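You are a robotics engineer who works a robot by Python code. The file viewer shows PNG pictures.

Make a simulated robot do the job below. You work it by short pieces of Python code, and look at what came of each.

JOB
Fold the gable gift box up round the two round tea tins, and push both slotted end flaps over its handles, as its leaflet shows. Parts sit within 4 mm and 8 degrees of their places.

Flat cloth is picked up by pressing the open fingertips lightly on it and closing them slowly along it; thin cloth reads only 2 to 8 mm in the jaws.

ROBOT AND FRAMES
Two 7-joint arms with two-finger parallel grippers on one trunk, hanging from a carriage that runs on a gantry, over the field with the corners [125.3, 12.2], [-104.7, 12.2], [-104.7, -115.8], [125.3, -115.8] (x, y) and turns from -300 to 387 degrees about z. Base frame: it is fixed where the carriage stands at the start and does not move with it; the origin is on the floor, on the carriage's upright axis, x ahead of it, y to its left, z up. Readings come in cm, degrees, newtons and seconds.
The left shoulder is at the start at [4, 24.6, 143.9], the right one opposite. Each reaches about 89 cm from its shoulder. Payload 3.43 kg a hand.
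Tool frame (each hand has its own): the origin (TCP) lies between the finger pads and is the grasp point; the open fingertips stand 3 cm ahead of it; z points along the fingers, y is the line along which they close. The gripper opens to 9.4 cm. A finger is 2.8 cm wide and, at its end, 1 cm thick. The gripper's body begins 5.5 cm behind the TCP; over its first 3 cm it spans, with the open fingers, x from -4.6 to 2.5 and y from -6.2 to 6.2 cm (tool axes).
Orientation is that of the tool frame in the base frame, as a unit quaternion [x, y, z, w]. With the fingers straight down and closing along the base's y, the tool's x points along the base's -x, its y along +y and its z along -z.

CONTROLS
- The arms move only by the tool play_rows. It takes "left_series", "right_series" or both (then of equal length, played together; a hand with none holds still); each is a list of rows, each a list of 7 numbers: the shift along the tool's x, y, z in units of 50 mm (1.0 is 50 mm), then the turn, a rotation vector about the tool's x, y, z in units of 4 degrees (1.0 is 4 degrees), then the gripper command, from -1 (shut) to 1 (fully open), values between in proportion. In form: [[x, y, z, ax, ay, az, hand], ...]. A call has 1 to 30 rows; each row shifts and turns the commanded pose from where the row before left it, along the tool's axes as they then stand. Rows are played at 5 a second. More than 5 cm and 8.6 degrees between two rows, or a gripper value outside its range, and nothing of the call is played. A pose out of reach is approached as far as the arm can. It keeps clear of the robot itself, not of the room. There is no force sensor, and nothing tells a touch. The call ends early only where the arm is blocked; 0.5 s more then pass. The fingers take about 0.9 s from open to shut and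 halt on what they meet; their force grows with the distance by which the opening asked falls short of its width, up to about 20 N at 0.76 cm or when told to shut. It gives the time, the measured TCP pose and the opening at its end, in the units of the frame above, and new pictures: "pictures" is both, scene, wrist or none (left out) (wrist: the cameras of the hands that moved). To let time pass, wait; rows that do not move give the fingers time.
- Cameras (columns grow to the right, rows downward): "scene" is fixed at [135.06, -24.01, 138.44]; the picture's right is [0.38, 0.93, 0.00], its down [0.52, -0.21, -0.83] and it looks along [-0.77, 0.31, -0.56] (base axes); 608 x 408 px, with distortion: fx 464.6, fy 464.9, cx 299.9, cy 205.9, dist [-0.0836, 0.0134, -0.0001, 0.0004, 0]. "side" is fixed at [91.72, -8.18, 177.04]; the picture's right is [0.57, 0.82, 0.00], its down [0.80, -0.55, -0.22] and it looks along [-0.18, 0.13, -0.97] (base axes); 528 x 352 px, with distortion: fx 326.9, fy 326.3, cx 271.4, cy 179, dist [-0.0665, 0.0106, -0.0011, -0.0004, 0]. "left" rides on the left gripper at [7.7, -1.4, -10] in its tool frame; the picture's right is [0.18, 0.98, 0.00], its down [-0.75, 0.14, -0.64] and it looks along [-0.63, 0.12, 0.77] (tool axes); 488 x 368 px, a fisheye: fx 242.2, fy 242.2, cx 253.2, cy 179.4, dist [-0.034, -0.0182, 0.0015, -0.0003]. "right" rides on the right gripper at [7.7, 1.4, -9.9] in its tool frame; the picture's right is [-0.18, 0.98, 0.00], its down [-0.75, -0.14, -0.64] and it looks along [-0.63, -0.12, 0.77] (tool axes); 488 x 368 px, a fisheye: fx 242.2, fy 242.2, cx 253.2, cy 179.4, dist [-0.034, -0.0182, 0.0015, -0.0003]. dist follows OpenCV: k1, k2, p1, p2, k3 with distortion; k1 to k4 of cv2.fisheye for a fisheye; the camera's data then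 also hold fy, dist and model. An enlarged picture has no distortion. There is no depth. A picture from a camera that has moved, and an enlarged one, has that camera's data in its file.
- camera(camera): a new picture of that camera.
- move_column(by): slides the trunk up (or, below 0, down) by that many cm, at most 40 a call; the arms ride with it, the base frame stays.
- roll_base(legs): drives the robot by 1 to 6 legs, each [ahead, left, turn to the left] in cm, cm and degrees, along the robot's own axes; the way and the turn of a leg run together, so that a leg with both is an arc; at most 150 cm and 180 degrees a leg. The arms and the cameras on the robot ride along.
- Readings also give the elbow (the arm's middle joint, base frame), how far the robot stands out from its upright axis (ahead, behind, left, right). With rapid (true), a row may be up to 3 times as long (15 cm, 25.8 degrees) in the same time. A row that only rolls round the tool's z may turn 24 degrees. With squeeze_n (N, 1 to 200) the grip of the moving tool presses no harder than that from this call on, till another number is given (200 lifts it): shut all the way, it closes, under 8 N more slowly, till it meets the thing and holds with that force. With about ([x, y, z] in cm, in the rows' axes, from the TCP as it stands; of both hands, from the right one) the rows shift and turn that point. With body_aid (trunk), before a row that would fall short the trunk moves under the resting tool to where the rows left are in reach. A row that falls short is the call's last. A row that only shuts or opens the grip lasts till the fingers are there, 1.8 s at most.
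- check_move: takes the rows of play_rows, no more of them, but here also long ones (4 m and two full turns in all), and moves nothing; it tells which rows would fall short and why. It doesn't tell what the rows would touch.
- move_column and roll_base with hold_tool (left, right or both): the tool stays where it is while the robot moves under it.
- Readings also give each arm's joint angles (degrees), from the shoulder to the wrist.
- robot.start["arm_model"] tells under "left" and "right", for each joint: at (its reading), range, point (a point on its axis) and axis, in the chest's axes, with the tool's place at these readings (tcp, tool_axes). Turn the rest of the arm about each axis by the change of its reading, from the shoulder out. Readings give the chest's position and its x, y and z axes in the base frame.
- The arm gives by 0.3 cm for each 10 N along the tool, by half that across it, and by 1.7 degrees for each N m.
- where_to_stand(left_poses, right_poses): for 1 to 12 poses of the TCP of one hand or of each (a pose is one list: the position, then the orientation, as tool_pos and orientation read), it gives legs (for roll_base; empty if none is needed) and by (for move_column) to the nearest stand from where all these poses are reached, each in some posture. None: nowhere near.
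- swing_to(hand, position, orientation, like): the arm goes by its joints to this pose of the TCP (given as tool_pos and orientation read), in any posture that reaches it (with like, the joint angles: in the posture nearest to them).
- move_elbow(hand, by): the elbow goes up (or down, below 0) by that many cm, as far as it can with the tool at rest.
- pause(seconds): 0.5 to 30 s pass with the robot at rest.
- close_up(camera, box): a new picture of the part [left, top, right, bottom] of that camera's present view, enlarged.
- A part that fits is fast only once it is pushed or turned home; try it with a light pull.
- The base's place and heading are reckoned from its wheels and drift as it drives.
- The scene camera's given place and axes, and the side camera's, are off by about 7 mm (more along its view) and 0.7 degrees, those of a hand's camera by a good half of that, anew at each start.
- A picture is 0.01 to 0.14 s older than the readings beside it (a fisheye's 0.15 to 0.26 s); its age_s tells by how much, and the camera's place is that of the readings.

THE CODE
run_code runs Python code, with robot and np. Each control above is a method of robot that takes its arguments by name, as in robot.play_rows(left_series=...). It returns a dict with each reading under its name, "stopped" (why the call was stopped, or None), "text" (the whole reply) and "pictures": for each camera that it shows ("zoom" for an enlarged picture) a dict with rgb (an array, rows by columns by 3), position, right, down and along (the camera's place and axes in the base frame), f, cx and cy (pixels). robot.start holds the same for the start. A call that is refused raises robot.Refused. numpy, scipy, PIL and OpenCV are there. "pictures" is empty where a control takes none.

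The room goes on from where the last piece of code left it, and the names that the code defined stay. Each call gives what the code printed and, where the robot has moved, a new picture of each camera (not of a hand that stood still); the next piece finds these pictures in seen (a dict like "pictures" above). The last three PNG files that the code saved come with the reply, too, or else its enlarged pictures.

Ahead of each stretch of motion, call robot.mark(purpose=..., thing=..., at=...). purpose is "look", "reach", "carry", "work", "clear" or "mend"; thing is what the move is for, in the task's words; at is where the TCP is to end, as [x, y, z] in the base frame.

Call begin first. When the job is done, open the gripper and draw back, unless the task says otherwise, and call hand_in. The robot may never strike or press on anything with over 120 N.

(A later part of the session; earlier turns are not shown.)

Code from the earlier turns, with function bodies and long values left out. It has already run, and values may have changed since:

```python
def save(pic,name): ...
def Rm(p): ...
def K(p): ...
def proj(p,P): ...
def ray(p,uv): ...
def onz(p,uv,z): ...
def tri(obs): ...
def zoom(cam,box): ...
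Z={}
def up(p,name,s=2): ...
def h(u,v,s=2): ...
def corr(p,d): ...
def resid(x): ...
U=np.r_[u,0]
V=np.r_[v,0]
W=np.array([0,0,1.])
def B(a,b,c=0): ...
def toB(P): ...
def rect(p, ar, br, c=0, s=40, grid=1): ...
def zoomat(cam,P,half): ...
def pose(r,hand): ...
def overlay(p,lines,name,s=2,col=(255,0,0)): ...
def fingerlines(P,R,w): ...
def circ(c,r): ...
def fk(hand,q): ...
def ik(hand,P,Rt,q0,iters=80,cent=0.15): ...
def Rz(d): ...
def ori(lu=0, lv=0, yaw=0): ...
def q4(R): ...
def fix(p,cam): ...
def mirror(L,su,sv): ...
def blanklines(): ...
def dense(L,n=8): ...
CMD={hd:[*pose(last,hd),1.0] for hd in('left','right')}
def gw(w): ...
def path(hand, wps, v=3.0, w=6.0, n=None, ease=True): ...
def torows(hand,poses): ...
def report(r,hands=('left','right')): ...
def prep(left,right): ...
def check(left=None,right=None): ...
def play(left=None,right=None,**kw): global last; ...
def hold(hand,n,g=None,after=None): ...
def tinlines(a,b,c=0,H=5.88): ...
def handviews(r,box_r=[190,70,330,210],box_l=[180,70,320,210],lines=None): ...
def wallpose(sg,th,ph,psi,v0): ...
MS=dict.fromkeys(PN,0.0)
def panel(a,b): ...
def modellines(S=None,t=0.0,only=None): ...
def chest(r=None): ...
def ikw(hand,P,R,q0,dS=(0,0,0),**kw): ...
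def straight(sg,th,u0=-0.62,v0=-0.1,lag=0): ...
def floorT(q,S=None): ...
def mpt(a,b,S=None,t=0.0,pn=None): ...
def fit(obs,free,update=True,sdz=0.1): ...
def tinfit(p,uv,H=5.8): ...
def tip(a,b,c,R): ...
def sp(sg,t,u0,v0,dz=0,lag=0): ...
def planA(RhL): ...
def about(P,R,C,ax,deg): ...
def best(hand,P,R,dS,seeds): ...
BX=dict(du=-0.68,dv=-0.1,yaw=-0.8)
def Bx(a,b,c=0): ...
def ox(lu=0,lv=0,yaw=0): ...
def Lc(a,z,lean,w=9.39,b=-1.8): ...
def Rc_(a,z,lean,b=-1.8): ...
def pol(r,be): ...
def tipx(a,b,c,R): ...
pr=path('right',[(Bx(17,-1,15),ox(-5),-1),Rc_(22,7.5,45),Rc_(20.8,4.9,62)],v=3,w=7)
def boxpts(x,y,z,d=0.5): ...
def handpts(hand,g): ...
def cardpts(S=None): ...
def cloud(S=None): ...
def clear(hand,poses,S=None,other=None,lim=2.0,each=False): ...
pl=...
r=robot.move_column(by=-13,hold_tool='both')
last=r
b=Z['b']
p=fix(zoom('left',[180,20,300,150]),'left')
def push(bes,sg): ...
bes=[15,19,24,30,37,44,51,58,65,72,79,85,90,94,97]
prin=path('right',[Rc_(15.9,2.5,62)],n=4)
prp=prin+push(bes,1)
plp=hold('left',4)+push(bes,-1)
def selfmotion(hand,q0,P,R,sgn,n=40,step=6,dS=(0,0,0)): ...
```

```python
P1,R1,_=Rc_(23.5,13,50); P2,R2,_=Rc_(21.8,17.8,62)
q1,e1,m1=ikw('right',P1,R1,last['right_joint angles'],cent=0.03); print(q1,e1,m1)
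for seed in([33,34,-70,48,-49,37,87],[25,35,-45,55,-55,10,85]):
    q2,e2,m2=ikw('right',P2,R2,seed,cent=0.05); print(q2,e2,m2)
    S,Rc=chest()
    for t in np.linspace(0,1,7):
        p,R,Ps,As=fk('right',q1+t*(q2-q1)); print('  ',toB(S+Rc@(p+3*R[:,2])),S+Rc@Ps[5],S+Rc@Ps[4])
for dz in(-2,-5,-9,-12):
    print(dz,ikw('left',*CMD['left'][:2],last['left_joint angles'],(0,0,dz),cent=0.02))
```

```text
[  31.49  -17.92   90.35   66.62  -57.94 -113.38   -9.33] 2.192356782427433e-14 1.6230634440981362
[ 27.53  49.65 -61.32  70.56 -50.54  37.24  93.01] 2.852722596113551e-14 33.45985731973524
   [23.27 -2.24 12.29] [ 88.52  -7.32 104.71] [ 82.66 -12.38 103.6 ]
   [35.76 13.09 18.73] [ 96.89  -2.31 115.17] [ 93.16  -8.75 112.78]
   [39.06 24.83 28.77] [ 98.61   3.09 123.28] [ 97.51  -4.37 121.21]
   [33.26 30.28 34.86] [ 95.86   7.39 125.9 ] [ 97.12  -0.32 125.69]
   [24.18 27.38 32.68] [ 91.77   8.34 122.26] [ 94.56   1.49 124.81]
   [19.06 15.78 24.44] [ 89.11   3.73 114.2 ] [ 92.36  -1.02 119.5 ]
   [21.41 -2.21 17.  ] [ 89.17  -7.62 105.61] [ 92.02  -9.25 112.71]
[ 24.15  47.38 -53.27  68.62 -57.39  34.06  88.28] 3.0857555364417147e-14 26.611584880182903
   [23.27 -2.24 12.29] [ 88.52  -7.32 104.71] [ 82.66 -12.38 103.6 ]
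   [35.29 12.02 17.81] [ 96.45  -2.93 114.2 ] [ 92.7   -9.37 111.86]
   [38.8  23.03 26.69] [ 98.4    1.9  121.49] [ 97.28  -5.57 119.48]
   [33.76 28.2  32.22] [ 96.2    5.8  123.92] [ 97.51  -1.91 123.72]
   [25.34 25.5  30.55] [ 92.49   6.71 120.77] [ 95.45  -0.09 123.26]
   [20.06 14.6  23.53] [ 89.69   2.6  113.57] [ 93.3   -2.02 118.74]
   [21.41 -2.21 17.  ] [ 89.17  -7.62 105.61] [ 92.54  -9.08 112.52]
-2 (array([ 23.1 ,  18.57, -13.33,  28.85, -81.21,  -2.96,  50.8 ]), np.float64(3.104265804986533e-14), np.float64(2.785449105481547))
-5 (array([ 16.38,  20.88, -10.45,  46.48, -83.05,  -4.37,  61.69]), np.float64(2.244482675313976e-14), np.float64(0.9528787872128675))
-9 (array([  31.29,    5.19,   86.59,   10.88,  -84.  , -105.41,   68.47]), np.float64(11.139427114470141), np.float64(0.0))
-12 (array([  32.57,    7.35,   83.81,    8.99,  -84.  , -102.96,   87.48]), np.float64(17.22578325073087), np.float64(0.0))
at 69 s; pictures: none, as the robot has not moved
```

```python
for ln,z in((50,13),(35,13),(20,13),(35,17)):
    P1,R1,_=Rc_(23,z,ln); q1,e1,m1=ikw('right',P1,R1,last['right_joint angles'],cent=0.0); print('lean',ln,z,np.round(q1),round(e1,2))
    for q,e,m,el in selfmotion('right',q1,P1,R1,-1,n=40,step=10)[::4]: print('   ',np.round(q),round(e,2),round(m),el)
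for dz in(-2,-5,-9,-12):
    print(dz,ikw('left',*CMD['left'][:2],[30,25,-55,40,-60,30,80],(0,0,dz),cent=0.1))
```

```text
lean 50 13 [  33.  -17.   95.   63.  -68. -115.   -1.] 0.24
    [  32.  -18.   91.   66.  -60. -114.   -8.] 0.0 1 [ 60.54 -13.9  121.7 ]
    [  26.  -22.   78.   73.  -31. -110.  -29.] 0.0 1 [ 57.71 -15.08 121.03]
    [  22.  -22.   65.   76.   -1. -109.  -51.] 0.0 1 [ 56.71 -16.66 120.21]
    [  19.  -18.   52.   74.   30. -110.  -72.] 0.0 5 [ 57.75 -18.16 119.34]
    [  18.  -12.   40.   67.   60. -113.  -94.] 0.0 2 [ 60.67 -19.24 118.77]
    [  18.   -9.   35.   62.   72. -115. -104.] 0.98 0 [ 62.51 -19.61 118.7 ]
    [  18.   -9.   35.   62.   73. -115. -104.] 1.04 0 [ 62.56 -19.62 118.7 ]
    [  18.   -9.   35.   62.   73. -115. -104.] 1.04 0 [ 62.56 -19.62 118.7 ]
    [  18.   -9.   35.   62.   73. -115. -104.] 1.04 0 [ 62.56 -19.62 118.7 ]
    [  18.   -9.   35.   62.   73. -115. -104.] 1.04 0 [ 62.56 -19.62 118.7 ]
lean 35 13 [  28.  -21.   83.   72.  -84. -111.   18.] 0.0
    [  26.  -22.   79.   75.  -77. -108.   13.] 0.0 1 [ 57.5  -15.15 121.01]
    [  20.  -23.   68.   82.  -51. -104.   -6.] 2.43 0 [ 55.65 -17.37 119.97]
    [  15.  -23.   56.   86.  -22. -102.  -27.] 3.46 0 [ 54.43 -19.34 119.23]
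    [  11.  -23.   44.   86.   13. -102.  -51.] 0.32 0 [ 53.4  -20.58 118.91]
    [  10.  -19.   34.   83.   44. -103.  -73.] 0.0 4 [ 55.34 -21.33 118.27]
    [  12.  -12.   24.   76.   74. -108.  -95.] 0.0 7 [ 58.96 -21.6  117.85]
    [  13.   -9.   20.   72.   84. -111. -103.] 0.0 0 [ 60.59 -21.79 117.77]
    [  13.   -9.   20.   72.   84. -111. -103.] 0.0 0 [ 60.59 -21.79 117.77]
    [  13.   -9.   20.   72.   84. -111. -103.] 0.0 0 [ 60.59 -21.79 117.77]
    [  13.   -9.   20.   72.   84. -111. -103.] 0.0 0 [ 60.59 -21.79 117.77]
lean 20 13 [ 13. -18.  51.  82. -84. -98.  38.] 0.0
    [ 11. -19.  49.  84. -77. -97.  32.] 0.0 4 [ 55.59 -21.63 118.13]
    [  5. -21.  41.  90. -47. -95.   8.] 0.0 2 [ 53.2  -23.72 117.88]
    [  2. -21.  32.  93. -16. -94. -15.] 0.0 2 [ 52.13 -25.3  117.72]
    [  0. -19.  23.  93.  15. -94. -38.] 0.0 4 [ 52.59 -26.01 117.45]
    [  2. -16.  16.  90.  46. -95. -62.] 0.0 7 [ 54.39 -25.5  117.2 ]
    [  7. -12.  11.  84.  76. -97. -86.] 0.0 8 [ 57.18 -23.94 117.22]
    [  8. -11.  10.  82.  84. -98. -92.] 0.0 0 [ 58.1  -23.47 117.29]
    [  8. -11.  10.  82.  84. -98. -92.] 0.0 0 [ 58.1  -23.47 117.29]
    [  8. -11.  10.  82.  84. -98. -92.] 0.0 0 [ 58.1  -23.47 117.29]
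    [  8. -11.  10.  82.  84. -98. -92.] 0.0 0 [ 58.1  -23.47 117.29]
lean 35 17 [  33.  -23.   86.   87.  -71. -115.    4.] 7.66
    [  31.  -23.   83.   88.  -67. -115.    1.] 8.1 0 [ 57.82 -13.19 122.28]
    [  22.  -23.   68.   92.  -43. -111.  -13.] 9.02 0 [ 56.07 -16.47 120.39]
    [  11.  -23.   45.   94.    3. -107.  -42.] 3.24 0 [ 53.36 -20.74 118.86]
    [   7.  -19.   30.   92.   36. -109.  -63.] 0.0 4 [ 54.38 -22.74 117.95]
    [   7.  -10.   17.   87.   66. -115.  -82.] 0.0 0 [ 58.68 -24.6  116.96]
    [   7.   -8.   15.   86.   72. -115.  -85.] 0.7 0 [ 59.67 -24.94 116.85]
    [   7.   -8.   15.   86.   72. -115.  -85.] 0.71 0 [ 59.67 -24.94 116.85]
    [   7.   -8.   15.   86.   72. -115.  -85.] 0.71 0 [ 59.67 -24.94 116.85]
    [   7.   -8.   15.   86.   72. -115.  -85.] 0.71 0 [ 59.67 -24.94 116.85]
    [   7.   -8.   15.   86.   72. -115.  -85.] 0.71 0 [ 59.67 -24.94 116.85]
-2 (array([ 28.53,  33.84, -63.79,  51.64, -51.05,  34.26,  84.32]), np.float64(4.954286507157723e-14), np.float64(32.95105223332036))
-5 (array([ 26.03,  38.34, -59.01,  61.86, -52.02,  29.79,  88.1 ]), np.float64(3.589228982038739e-14), np.float64(31.98288818074677))
-9 (array([ 23.52,  43.06, -53.96,  72.88, -53.14,  25.83,  93.27]), np.float64(2.7390211279224307e-14), np.float64(30.855790011136385))
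-12 (array([ 22.46,  46.27, -51.41,  80.04, -53.42,  24.06,  97.52]), np.float64(2.939400851124411e-14), np.float64(30.575034309142843))
at 69 s; pictures: none, as the robot has not moved
```

```python
P,R=CMD['left'][:2]
for dz in(0,-0.5,-1.5):
    print('dz',dz)
    for q,e,m,el in selfmotion('left',last['left_joint angles'],P,R,-1,n=24,step=7,dS=(0,0,dz))[::3]: print('   ',np.round(q),round(e,2),round(m),el)
print(ikw('left',P,R,[30,25,-55,40,-60,30,80],cent=0.1))
```

```text
dz 0
    [ 35.  17. -47.  12. -74.  27.  51.] 0.0 10 [ 17.32   9.85 123.88]
    [ 38.  13. -60.   3. -73.  40.  52.] 0.0 1 [ 20.45  10.18 124.58]
    [ 39.  12. -64.   2. -72.  44.  53.] 0.48 0 [ 21.32  10.04 124.64]
    [ 39.  12. -64.   2. -72.  44.  53.] 0.49 0 [ 21.33  10.04 124.64]
    [ 39.  12. -64.   2. -72.  44.  53.] 0.49 0 [ 21.33  10.04 124.64]
    [ 39.  12. -64.   2. -72.  44.  53.] 0.49 0 [ 21.33  10.04 124.64]
    [ 39.  12. -64.   2. -72.  44.  53.] 0.49 0 [ 21.33  10.04 124.64]
    [ 39.  12. -64.   2. -72.  44.  53.] 0.49 0 [ 21.33  10.04 124.64]
dz -0.5
    [ 33.  17. -35.  12. -77.  17.  47.] 0.0 7 [ 16.69   9.75 123.26]
    [ 38.  14. -48.   4. -76.  29.  47.] 0.0 2 [ 19.41  10.54 124.21]
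    [ 39.  12. -56.   2. -75.  36.  48.] 0.69 0 [ 20.79  10.5  124.43]
    [ 39.  12. -57.   2. -75.  37.  49.] 0.79 0 [ 20.85  10.49 124.43]
    [ 39.  12. -57.   2. -75.  37.  49.] 0.8 0 [ 20.85  10.49 124.43]
    [ 39.  12. -57.   2. -75.  37.  49.] 0.8 0 [ 20.85  10.49 124.43]
    [ 39.  12. -57.   2. -75.  37.  49.] 0.8 0 [ 20.85  10.49 124.43]
    [ 39.  12. -57.   2. -75.  37.  49.] 0.8 0 [ 20.85  10.49 124.43]
dz -1.5
    [ 25.  18. -17.  25. -80.  -0.  49.] 0.0 4 [ 13.55   7.18 120.37]
    [ 25.  22. -30.  32. -76.  12.  57.] 0.0 8 [ 12.14   7.2  120.51]
    [ 25.  26. -42.  38. -69.  22.  65.] 0.0 15 [ 10.45   7.54 121.  ]
    [ 27.  30. -54.  45. -60.  30.  75.] 0.0 24 [  8.81   8.24 121.87]
    [ 29.  33. -66.  50. -50.  36.  85.] 0.0 34 [  7.49   9.21 123.01]
    [ 33.  36. -78.  54. -38.  40.  95.] 0.0 46 [  6.65  10.33 124.28]
    [ 37.  38. -90.  57. -25.  43. 106.] 0.0 55 [  6.34  11.5  125.53]
    [  42.   38. -101.   59.  -12.   44.  116.] 0.0 46 [  6.57  12.63 126.65]
(array([ 30.65,  30.03, -68.22,  43.29, -49.95,  38.67,  82.17]), np.float64(3.480971343632342e-14), np.float64(34.046954790751926))
at 69 s; pictures: none, as the robot has not moved
```

```python
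P,R=CMD['right'][:2]
for dz in(0,-1.5,-3):
  for sg in(1,-1):
    print('dz',dz,sg)
    for q,e,m,el in selfmotion('right',last['right_joint angles'],P,R,sg,n=40,step=8,dS=(0,0,dz))[::5]: print('   ',np.round(q),round(e,2),round(m),el)
```

```text
dz 0 1
    [ 26.   5.  75.  16. -37. -86. -25.] 0.0 14 [ 72.09 -21.79 120.11]
    [ 26.  -4.  78.  32. -14. -94. -46.] 0.0 19 [ 67.53 -19.   119.78]
    [ 29.  -4.  74.  32.  16. -94. -72.] 0.0 19 [ 67.92 -17.62 120.56]
    [ 34.   4.  78.  14.  38. -84. -93.] 0.0 12 [ 73.38 -17.78 122.52]
    [ 35.  11.  82.   2.  36. -77. -91.] 0.0 0 [ 76.71 -19.4  123.52]
    [ 35.  11.  82.   2.  36. -77. -91.] 0.0 0 [ 76.71 -19.4  123.52]
    [ 35.  11.  82.   2.  36. -77. -91.] 0.0 0 [ 76.71 -19.4  123.52]
    [ 35.  11.  82.   2.  36. -77. -91.] 0.0 0 [ 76.71 -19.4  123.52]
dz 0 -1
    [ 27.  11.  71.   5. -37. -79. -24.] 0.0 3 [ 75.23 -22.67 121.25]
    [ 28.  13.  70.   2. -36. -77. -26.] 0.0 0 [ 76.16 -22.8  121.72]
    [ 28.  13.  70.   2. -36. -77. -26.] 0.0 0 [ 76.16 -22.8  121.72]
    [ 28.  13.  70.   2. -36. -77. -26.] 0.0 0 [ 76.16 -22.8  121.72]
    [ 28.  13.  70.   2. -36. -77. -26.] 0.0 0 [ 76.16 -22.8  121.72]
    [ 28.  13.  70.   2. -36. -77. -26.] 0.0 0 [ 76.16 -22.8  121.72]
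    [ 28.  13.  70.   2. -36. -77. -26.] 0.0 0 [ 76.16 -22.8  121.72]
    [ 28.  13.  70.   2. -36. -77. -26.] 0.0 0 [ 76.16 -22.8  121.72]
dz -1.5 1
    [ 25.   6.  75.  18. -51. -86. -11.] 0.0 16 [ 72.01 -22.15 118.45]
    [ 26.  -5.  81.  36. -31. -97. -32.] 0.0 18 [ 66.55 -19.03 118.05]
    [ 27.  -9.  76.  42.  -1. -99. -57.] 0.0 14 [ 64.92 -17.51 118.48]
    [ 29.  -7.  71.  37.  28. -98. -82.] 0.0 16 [ 66.62 -16.74 119.21]
    [  35.    2.   75.   20.   50.  -88. -103.] 0.0 18 [ 72.27 -16.57 121.19]
    [  37.   11.   85.    2.   50.  -75. -104.] 0.0 0 [ 77.25 -18.79 122.69]
    [  37.   11.   85.    2.   50.  -75. -104.] 0.0 0 [ 77.25 -18.79 122.69]
    [  37.   11.   85.    2.   50.  -75. -104.] 0.0 0 [ 77.25 -18.79 122.69]
dz -1.5 -1
    [ 26.  11.  69.   7. -52. -79. -10.] 0.0 5 [ 75.05 -23.   119.54]
    [ 27.  14.  66.   2. -50. -75. -11.] 0.0 0 [ 76.56 -23.16 120.32]
    [ 27.  14.  66.   2. -50. -75. -11.] 0.0 0 [ 76.56 -23.16 120.32]
    [ 27.  14.  66.   2. -50. -75. -11.] 0.0 0 [ 76.56 -23.16 120.32]
    [ 27.  14.  66.   2. -50. -75. -11.] 0.0 0 [ 76.56 -23.16 120.32]
    [ 27.  14.  66.   2. -50. -75. -11.] 0.0 0 [ 76.56 -23.16 120.32]
    [ 27.  14.  66.   2. -50. -75. -11.] 0.0 0 [ 76.56 -23.16 120.32]
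    [ 27.  14.  66.   2. -50. -75. -11.] 0.0 0 [ 76.56 -23.16 120.32]
dz -3 1
    [ 25.   6.  75.  18. -63. -87.  -0.] 0.0 16 [ 72.22 -22.35 116.96]
    [  26.   -6.   85.   38.  -45. -100.  -19.] 0.0 15 [ 66.42 -18.93 116.57]
    [  27.  -11.   80.   48.  -17. -102.  -43.] 0.0 12 [ 63.6  -17.22 116.94]
    [  27.  -11.   72.   48.   13. -103.  -68.] 0.0 12 [ 63.5  -16.73 117.19]
    [  29.   -7.   66.   40.   42. -101.  -93.] 0.0 14 [ 66.28 -16.24 117.92]
    [  36.    2.   74.   21.   62.  -89. -113.] 0.0 19 [ 72.32 -15.9  120.13]
    [  39.   12.   89.    2.   62.  -72. -115.] 0.0 0 [ 77.8  -18.49 121.74]
    [  39.   12.   89.    2.   62.  -72. -115.] 0.0 0 [ 77.8  -18.49 121.74]
dz -3 -1
    [ 26.  11.  67.   9. -64. -78.   2.] 0.0 7 [ 74.98 -23.13 117.96]
    [ 27.  15.  61.   2. -62. -72.   1.] 0.0 0 [ 77.08 -23.25 119.11]
    [ 27.  15.  61.   2. -62. -72.   1.] 0.0 0 [ 77.08 -23.25 119.11]
    [ 27.  15.  61.   2. -62. -72.   1.] 0.0 0 [ 77.08 -23.25 119.11]
    [ 27.  15.  61.   2. -62. -72.   1.] 0.0 0 [ 77.08 -23.25 119.11]
    [ 27.  15.  61.   2. -62. -72.   1.] 0.0 0 [ 77.08 -23.25 119.11]
    [ 27.  15.  61.   2. -62. -72.   1.] 0.0 0 [ 77.08 -23.25 119.11]
    [ 27.  15.  61.   2. -62. -72.   1.] 0.0 0 [ 77.08 -23.25 119.11]
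at 69 s; pictures: none, as the robot has not moved
```

```python
P2,R2,_=Rc_(21.8,17.2,62)
robot.mark(purpose='mend',thing='right arm posture for pushing the long wall',at=[float(x) for x in P2])
pr=path('right',[Rc_(24.5,11.5,60)],v=2.5)
c=check(right=pr)
if 'every row' in c['text']:
    r=play(right=pr)
    q2,e2,m2=ikw('right',P2,R2,[25,35,-45,55,-55,10,85],cent=0.05)
    try:
        r=robot.swing_to(hand='right',position=[float(x) for x in P2],orientation=q4(R2),like=[float(x) for x in q2]); last=r
        CMD['right']=[P2,R2,-1]; report(r); print(r['text'])
    except robot.Refused as e: print('refused',e)
```

```text
4 rows: every row is in reach
t 69.8 stopped None
right B [26.87 -2.06 12.16] err [ 0.14  0.22 -0.05] ang 0.27 w 0.0 q [27.2, 7.9, 85.5, 20.3, -83.5, -98.6, 18.9]
t 74.2 stopped None
left B [-16.82  -1.9    8.68] err [-0.07 -0.22  0.21] ang 0.18 w 9.26 q [31.0, 17.5, -29.9, 14.5, -77.8, 11.9, 46.5]
right B [24.05 -2.24 17.86] err [0.   0.01 0.05] ang 0.25 w 0.0 q [23.7, 46.8, -52.5, 67.7, -58.1, 33.7, 87.2]
time: 74.2
left_tool_pos: [37.0, 16.93, 86.96]
left_orientation: [-0.462, 0.733, -0.422, 0.268]
left_gripper_width: 9.26
left_joint angles: [31.0, 17.5, -29.9, 14.5, -77.8, 11.9, 46.5]
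left_elbow: [15.85, 9.38, 122.9]
right_tool_pos: [74.02, -0.41, 96.14]
right_orientation: [-0.458, 0.725, 0.435, -0.273]
right_gripper_width: 0.0
right_joint angles: [23.7, 46.8, -52.5, 67.7, -58.1, 33.7, 87.2]
right_elbow: [85.89, -31.8, 127.55]
trunk travel left (down, up): [-73.1, 5.0]
robot x, y, heading: [36.42, -26.27, 64.9]
stands out: [46.5, 9.4, 46.3, 55.6]
chest position: [36.17, -25.92, 149.7]
chest axes: [[0.4252, 0.9051, 0.0], [-0.9051, 0.4252, 0.0], [0.0, 0.0, 1.0]]
at 74 s; pictures: scene, right, side
```

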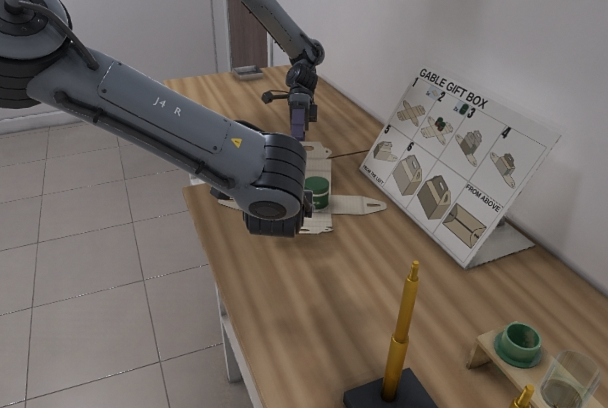

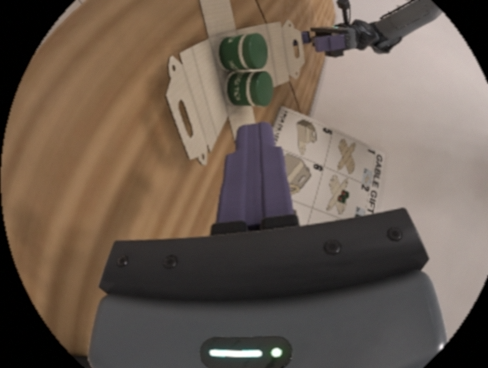

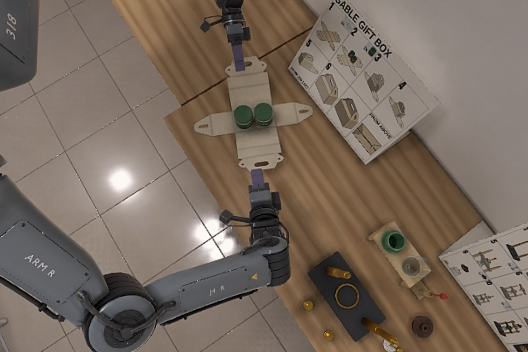

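```python
robot.mark(purpose='reach',thing='long walls of the gift box (from outside)',at=[float(x) for x in Rc_(15.9,2.5,62)[0]])
zc0=last['chest position'][2]
r=robot.move_column(by=-1.5,hold_tool='left'); last=r; report(r); print(r['chest position'],r['left_elbow'])
r=robot.move_elbow(hand='left',by=4); last=r; report(r,['left']); print(r['chest position'],r['left_elbow'])
if r['left_joint angles'][3]>40 and r['left_joint angles'][2]<-40:
    r=robot.move_column(by=-10.5,hold_tool='left'); last=r; report(r); print(r['chest position'],r['left_elbow'])
else: print(r['text'])
```

```text
t 75.5 stopped None
left B [-16.83  -1.91   8.69] err [-0.08 -0.24  0.22] ang 0.07 w 9.26 q [22.9, 20.4, -20.6, 31.4, -78.8, 3.9, 53.8]
right B [24.1  -2.16 16.25] err [ 0.04  0.08 -1.56] ang 0.14 w 0.0 q [23.9, 46.6, -53.0, 67.2, -58.0, 34.0, 87.0]
[36.03, -25.83, 148.48] [12.16, 6.4, 119.9]
t 77.2 stopped None
left B [-16.83  -1.91   8.66] err [-0.08 -0.24  0.19] ang 0.13 w 9.26 q [30.0, 35.0, -69.5, 53.1, -45.6, 37.0, 88.6]
[36.03, -25.84, 148.44] [6.67, 9.51, 123.24]
t 79.4 stopped None
left B [-16.83  -1.93   8.7 ] err [-0.08 -0.25  0.23] ang 0.13 w 9.26 q [26.1, 49.2, -59.1, 82.5, -47.1, 26.6, 101.8]
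right B [24.03 -2.27  6.  ] err [ -0.03  -0.03 -11.81] ang 0.15 w 0.0 q [23.9, 46.8, -52.8, 67.6, -57.9, 33.9, 87.2]
[36.14, -25.83, 137.79] [-0.98, 9.2, 116.74]
at 79 s; pictures: scene, right, side
```

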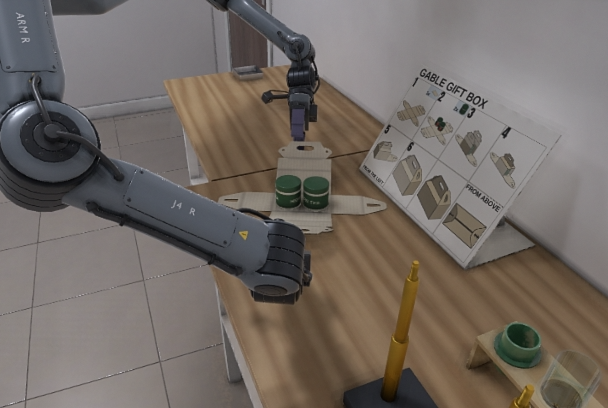

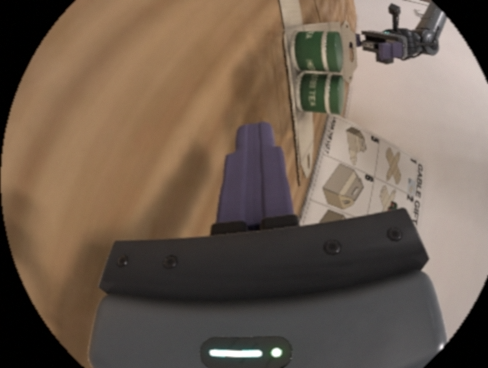

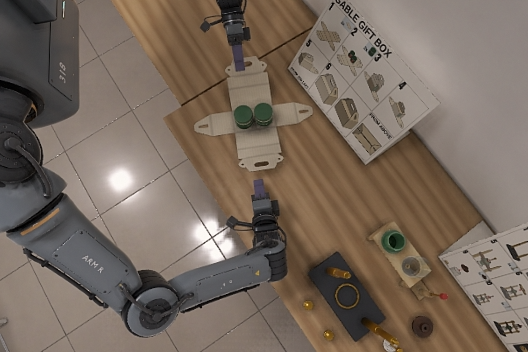

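```python
CMD['left'][0]=B(-16.83,-1.92,8.68); CMD['right'][0]=B(24.05,-2.23,5.97)
prin=path('right',[Rc_(20.3,4.6,62),Rc_(15.9,2.5,62)],n=4)
bes=[15,19,24,30,37,44,51,58,65,72,79,85,90,94,97]
clear('right',prin)
c=check(hold('left',4)+push(bes,-1),prin+push(bes,1))
if 'every row' in c['text']:
    r=play(right=prin)
    robot.mark(purpose='work',thing='both long walls of the gift box',at=[float(x) for x in push([97],1)[0][0]])
    b1=[14,17.5,22,27,33,39,45,51,56,59]
    r=play(push(b1,-1),push(b1,1))
    S=dict(MS); S.update({'W+':55,'W-':55,'R+':12,'R-':12})
    Z['a']=fix(zoom('scene',[212,120,392,270]),'scene'); overlay(Z['a'],modellines(S),'a.png')
    Z['b']=fix(zoom('side',[188,60,322,170]),'side'); overlay(Z['b'],modellines(S),'b.png')
```

```text
right {('fing', 'H+'): (0.76, 3), ('fing', 'table'): (1.09, 3), ('body', 'table'): (1.85, 3)}
19 rows: every row is in reach
t 80.6 stopped None
right B [18.18 -2.16  2.92] err [ 0.02  0.   -0.19] ang 0.18 w 0.0 q [23.3, 39.6, -54.0, 64.8, -54.5, 29.4, 87.5]
t 83.0 stopped None
left B [-10.27  -1.69  15.69] err [0.13 0.08 0.03] ang 0.32 w 9.27 q [27.8, 49.3, -55.1, 100.1, -49.5, 9.8, 116.3]
right B [12.17 -2.21 10.86] err [ 0.03 -0.14 -0.24] ang 0.28 w 0.0 q [20.2, 43.3, -47.0, 91.6, -54.2, 8.0, 106.4]
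at 83 s; pictures: scene, right, left, side, a.png, b.png
```

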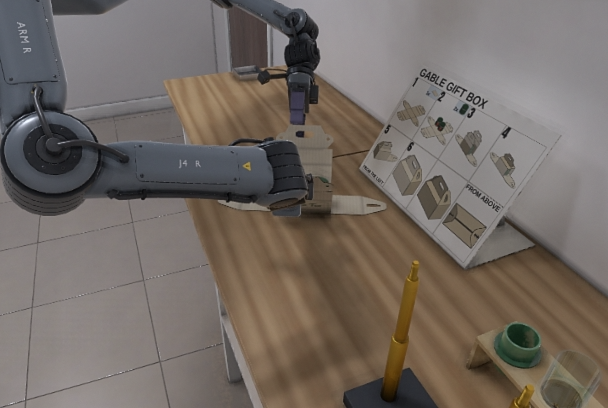

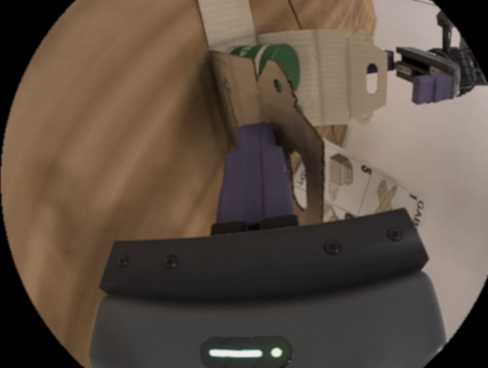

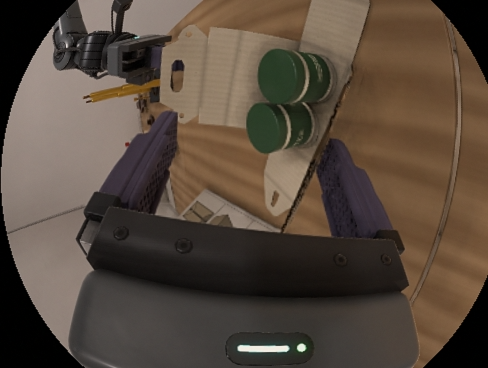

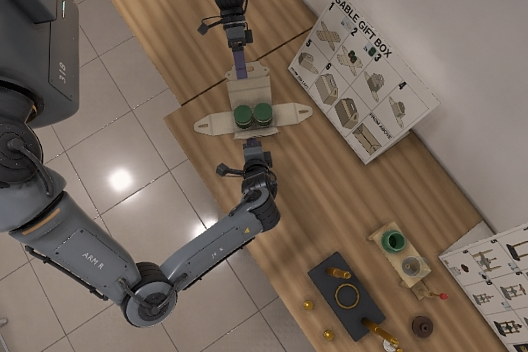

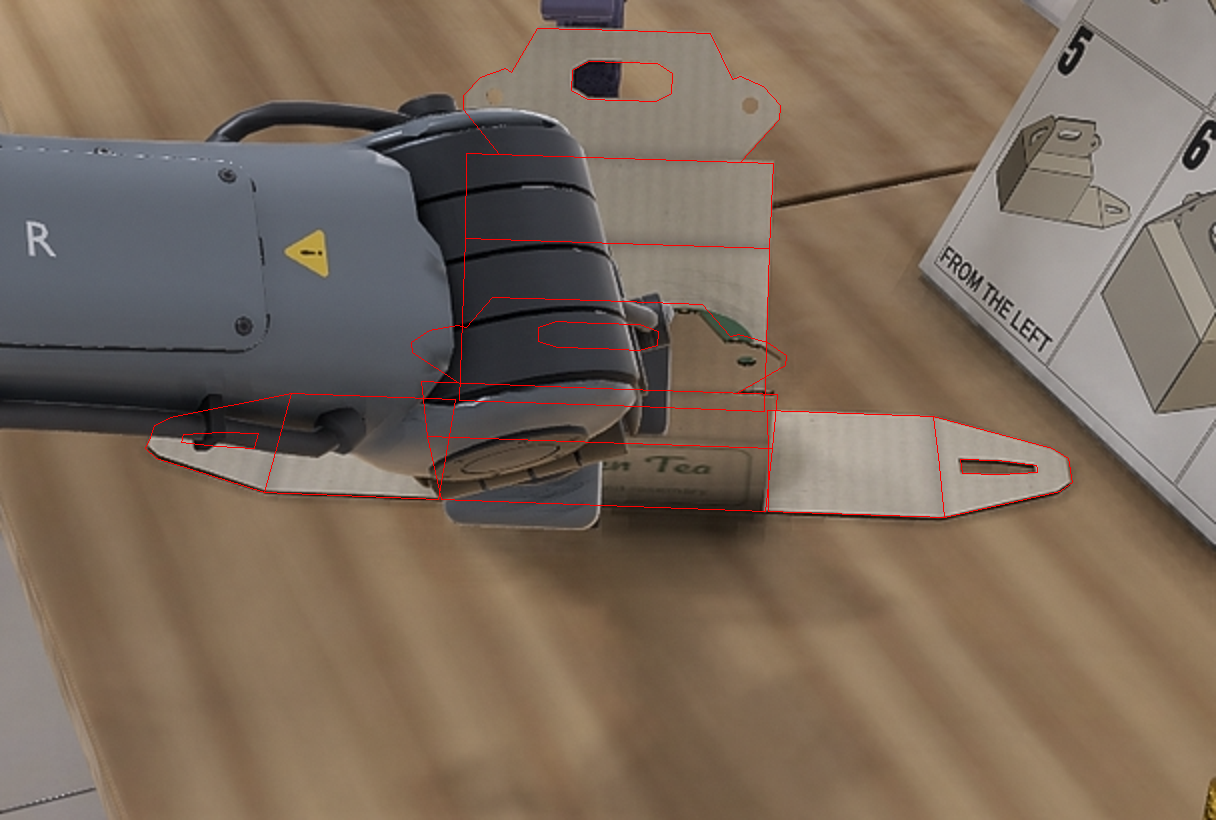

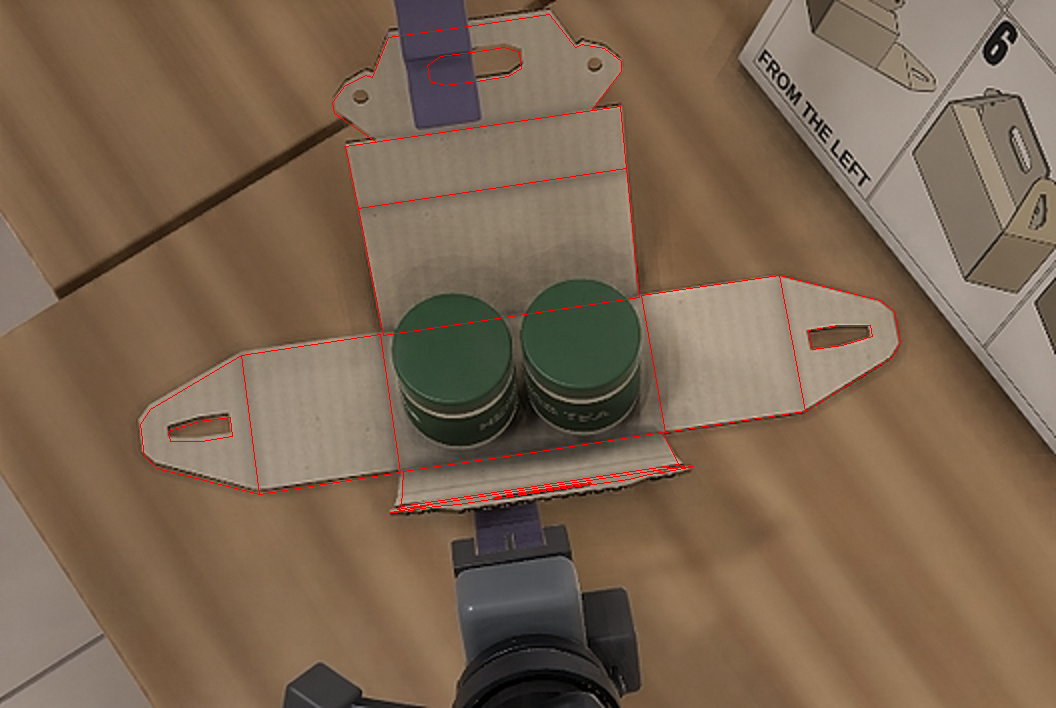

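```python
def both(be,lnL,w,lnR):
    f=np.clip((be-12)/(104-12),0,1); a,z=pol(12.3-0.8*f,be); return Lc(-a,z,lnL,w),Rc_(a,z,lnR)
seq=[(62,54,9.39,55),(67,53,9.39,55),(73,51,9.39,56),(79,49,9.39,57),(85,47,9.39,58),(90,46,9.39,59),(94,45,9.39,60),(97,43,9.0,60),(99,39,7.6,60),(100.5,35,6.3,60),(101,33,5.9,60),(101,33,5.9,60)]
pl,pr=zip(*[both(*s_) for s_ in seq])
for s_,a,b in zip(seq,pl,pr):
    S=dict(MS); t=s_[0]-4.5; S.update({'W+':t,'W-':t,'R+':min(12,107-t),'R-':min(12,107-t)})
    if s_[0]>80: print(s_,end=' '); clear('left',[a],S,[b],lim=2.5)
check(pl,pr)
```

```text
(85, 47, 9.39, 58) left {('fing', 'H-'): (0.05, 0), ('fing', 'R-'): (0.53, 0)}
(90, 46, 9.39, 59) left {('fing', 'H-'): (0.02, 0), ('fing', 'R-'): (0.46, 0), ('fing', 'H+'): (2.12, 0)}
(94, 45, 9.39, 60) left {('fing', 'H-'): (0.04, 0), ('fing', 'R-'): (0.4, 0), ('fing', 'H+'): (2.44, 0)}
(97, 43, 9.0, 60) left {('fing', 'H-'): (0.07, 0), ('fing', 'R-'): (0.37, 0)}
(99, 39, 7.6, 60) left {('fing', 'H-'): (0.08, 0), ('fing', 'R-'): (0.38, 0), ('fing', 'hand'): (2.47, 0)}
(100.5, 35, 6.3, 60) left {('fing', 'H-'): (0.1, 0), ('fing', 'R-'): (0.34, 0), ('fing', 'H+'): (1.82, 0), ('fing', 'hand'): (1.53, 0)}
(101, 33, 5.9, 60) left {('fing', 'H-'): (0.07, 0), ('fing', 'R-'): (0.33, 0), ('fing', 'H+'): (1.63, 0), ('fing', 'hand'): (1.19, 0)}
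(101, 33, 5.9, 60) left {('fing', 'H-'): (0.07, 0), ('fing', 'R-'): (0.33, 0), ('fing', 'H+'): (1.63, 0), ('fing', 'hand'): (1.19, 0)}
12 rows: every row is in reach
at 83 s; pictures: scene, side
```

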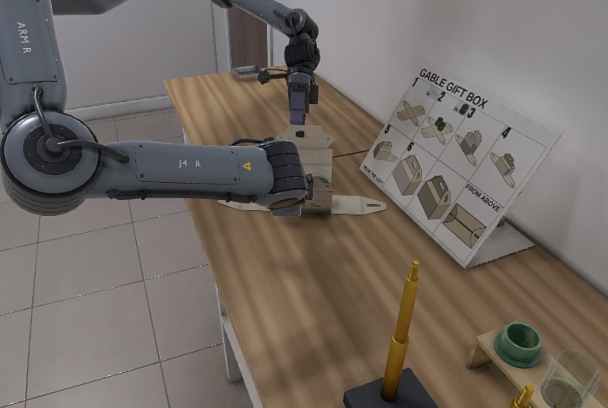

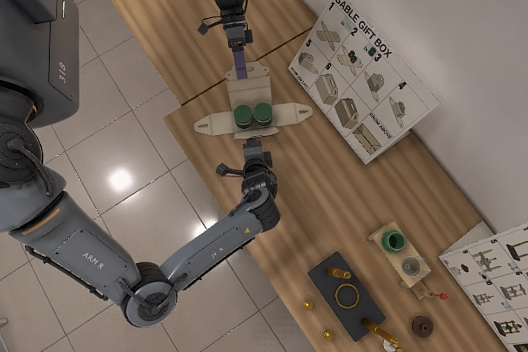

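```python
seq=[(62,54,9.39,55),(67,53,9.39,55),(73,51,9.39,56),(79,49,9.39,57),(85,47,9.39,58),(90,46,9.39,59),(94,45,9.39,60),(96.5,44,9.2,60),(98,42,8.6,60),(99,39.5,7.8,60),(100,37,7.0,60),(100.6,34.5,6.3,60),(101,33,5.9,60),(101,33,5.9,60)]
pl,pr=map(list,zip(*[both(*s_) for s_ in seq]))
def lead(ps,k=1): return [(P,R,ps[min(i+k,len(ps)-1)][2]) for i,(P,R,g) in enumerate(ps)]
r=play(lead(pl),pr)
S=dict(MS); S.update({'W+':96,'W-':96,'R+':11,'R-':11})
Z['a']=fix(zoom('right',[150,0,420,240]),'right'); overlay(Z['a'],modellines(S,only=['W+','R+','H+','E-']),'a.png')
Z['b']=fix(zoom('side',[188,60,322,170]),'side'); overlay(Z['b'],modellines(S),'b.png')
Z['c']=fix(zoom('left',[130,0,380,240]),'left'); up(Z['c'],'c.png')
```

```text
t 86.1 stopped None
left B [-1.6  -1.71 15.27] err [-0.05  0.18 -0.07] ang 0.19 w 5.88 q [40.4, 33.2, -64.4, 101.5, -62.8, -19.0, 134.2]
right B [ 3.95 -1.91 11.7 ] err [ 0.04  0.05 -0.23] ang 0.13 w 0.0 q [21.1, 34.9, -49.4, 90.2, -50.7, 6.3, 107.6]
at 86 s; pictures: scene, right, left, side, a.png, b.png, c.png
```

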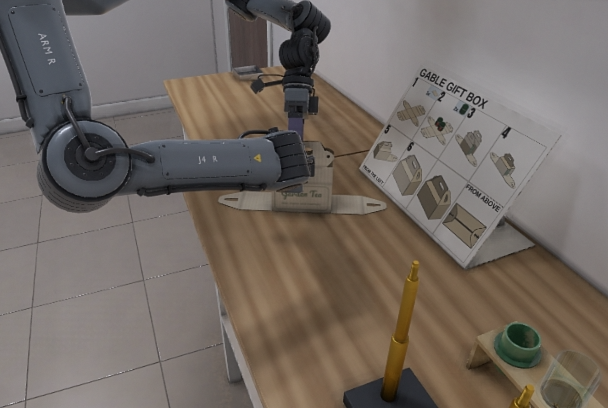

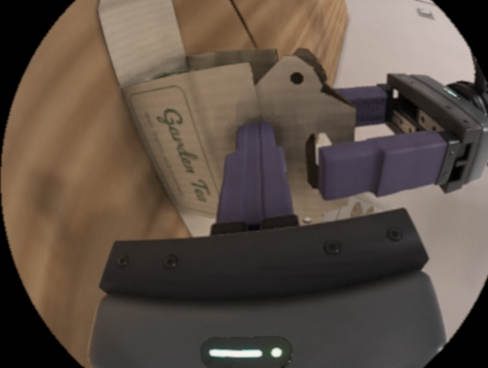

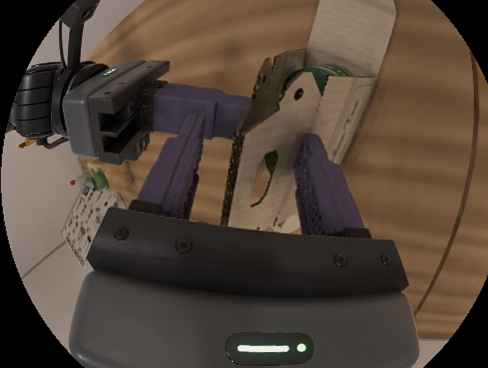

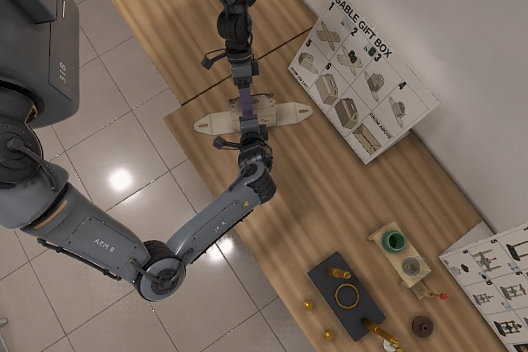

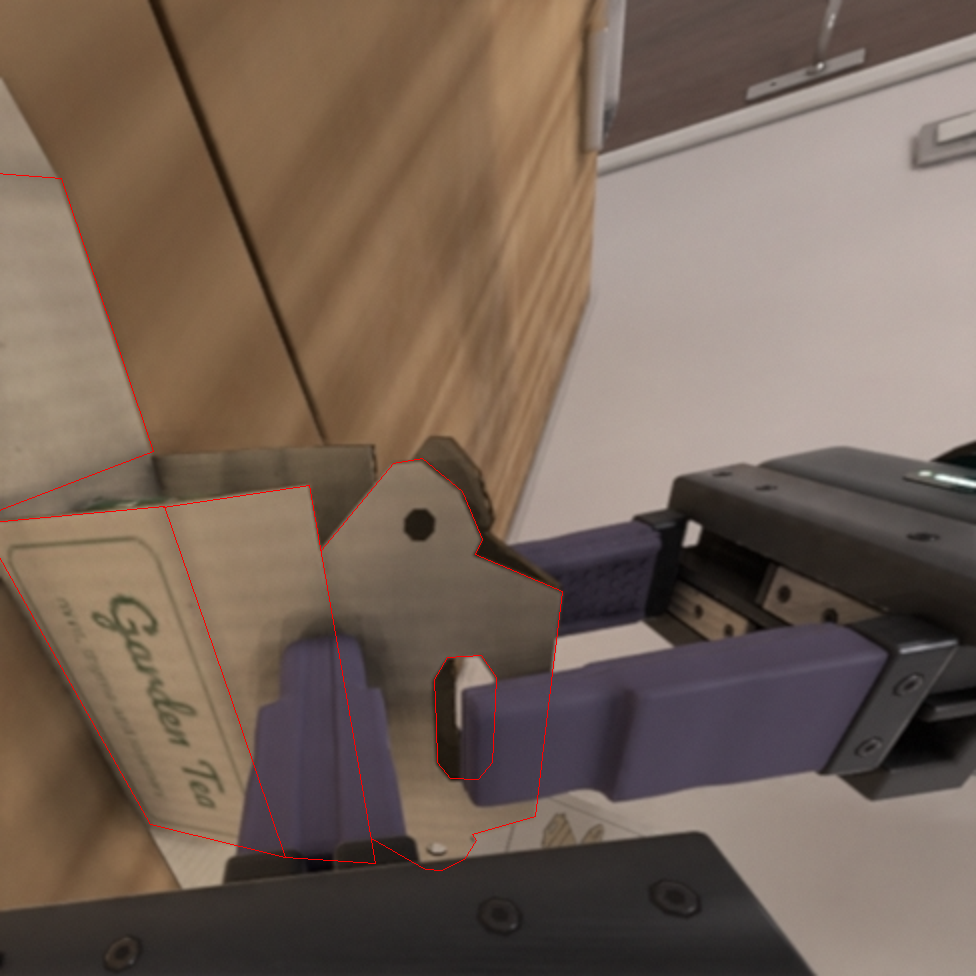

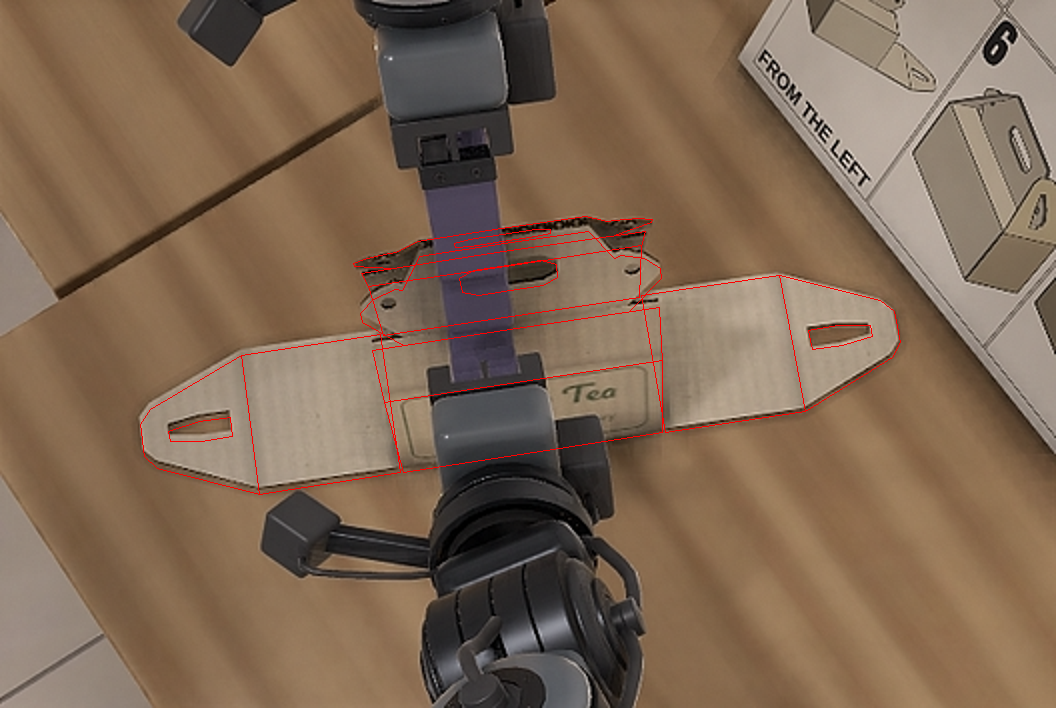

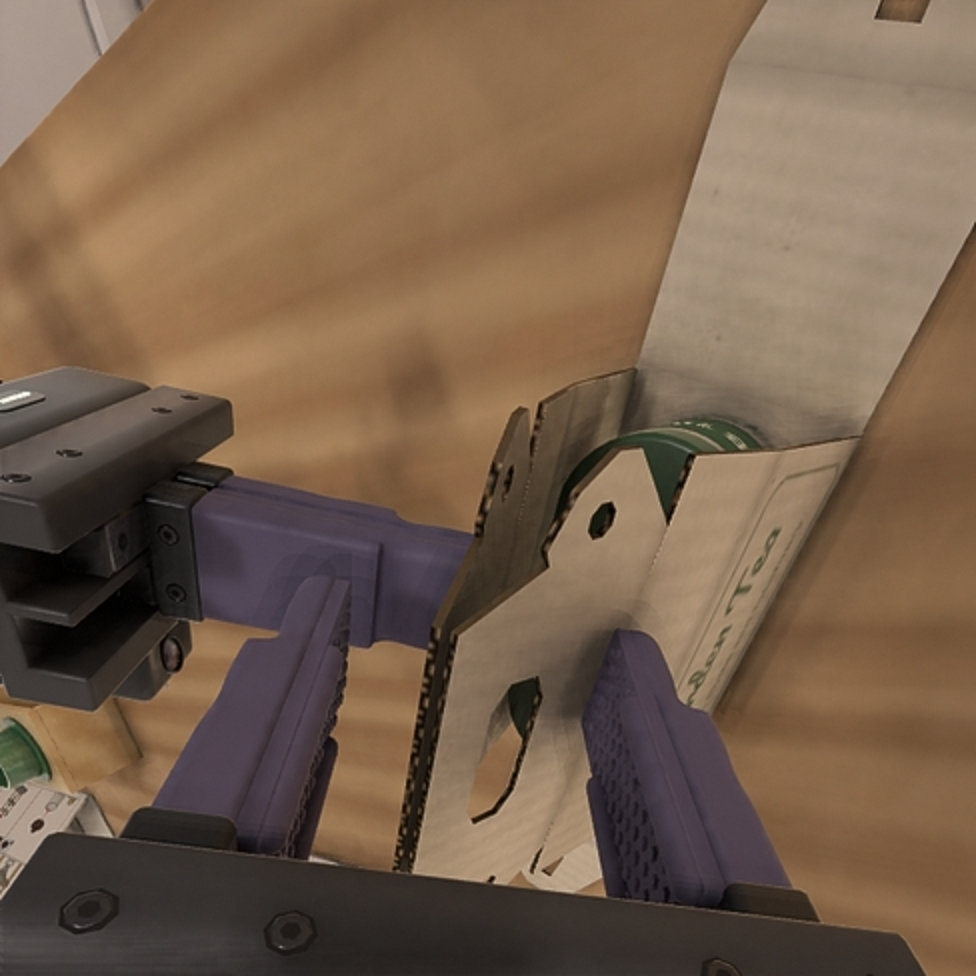

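```python
BX['du']=-0.76
sq=[(33,5.9),(32,5.6),(29,5.2),(24,4.7),(18,4.2),(12,3.9),(6,3.6),(2,3.4),(0,3.3)]
pl=[Lc(-1.65,11.2,ln,w) for ln,w in sq]
pr=[Rc_(a,z,60) for a,z in((2.3,11.1),(3.4,11.1),(5,11.2),(7,11.4),(9,11.6),(10.5,11.8),(11.5,12),(12,12),(12,12))]
def Lh(z,w,a=0,b=-1.8): return Bx(a,b,z+3),ox(),gw(w)
pl+=[Lh(z,w) for z,w in((11.1,2.7),(10.9,2.0),(10.6,1.2),(10.3,0.6),(10.05,0),(9.95,0),(9.95,0))]
clear('left',pl[:9],other=pr)
robot.mark(purpose='work',thing='both handles of the gift box',at=[float(x) for x in Lh(7.6,0)[0]])
r=play(lead(pl),pr)
S=dict(MS); S.update({'du':-0.76,'W+':98.4,'W-':98.4,'R+':39,'R-':39,'H+':-47.4,'H-':-47.4})
Z['a']=fix(zoom('right',[180,0,440,240]),'right'); overlay(Z['a'],modellines(S,only=['W+','R+','H+','E-']),'a.png')
Z['b']=fix(zoom('side',[188,60,322,170]),'side'); overlay(Z['b'],modellines(S),'b.png')
Z['c']=fix(zoom('left',[140,0,380,230]),'left'); up(Z['c'],'c.png')
```

```text
left {('fing', 'hand'): (1.59, 0)}
t 89.4 stopped None
left B [-0.66 -1.65 13.31] err [0.13 0.25 0.36] ang 0.37 w 0.81 q [68.6, 11.9, -98.1, 89.8, -77.3, -21.0, 166.9]
right B [14.11 -2.15 12.6 ] err [-0.04 -0.04 -0.11] ang 0.13 w 0.0 q [18.9, 46.2, -44.9, 91.4, -54.1, 16.5, 105.1]
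at 89 s; pictures: scene, right, left, side, a.png, b.png, c.png
```

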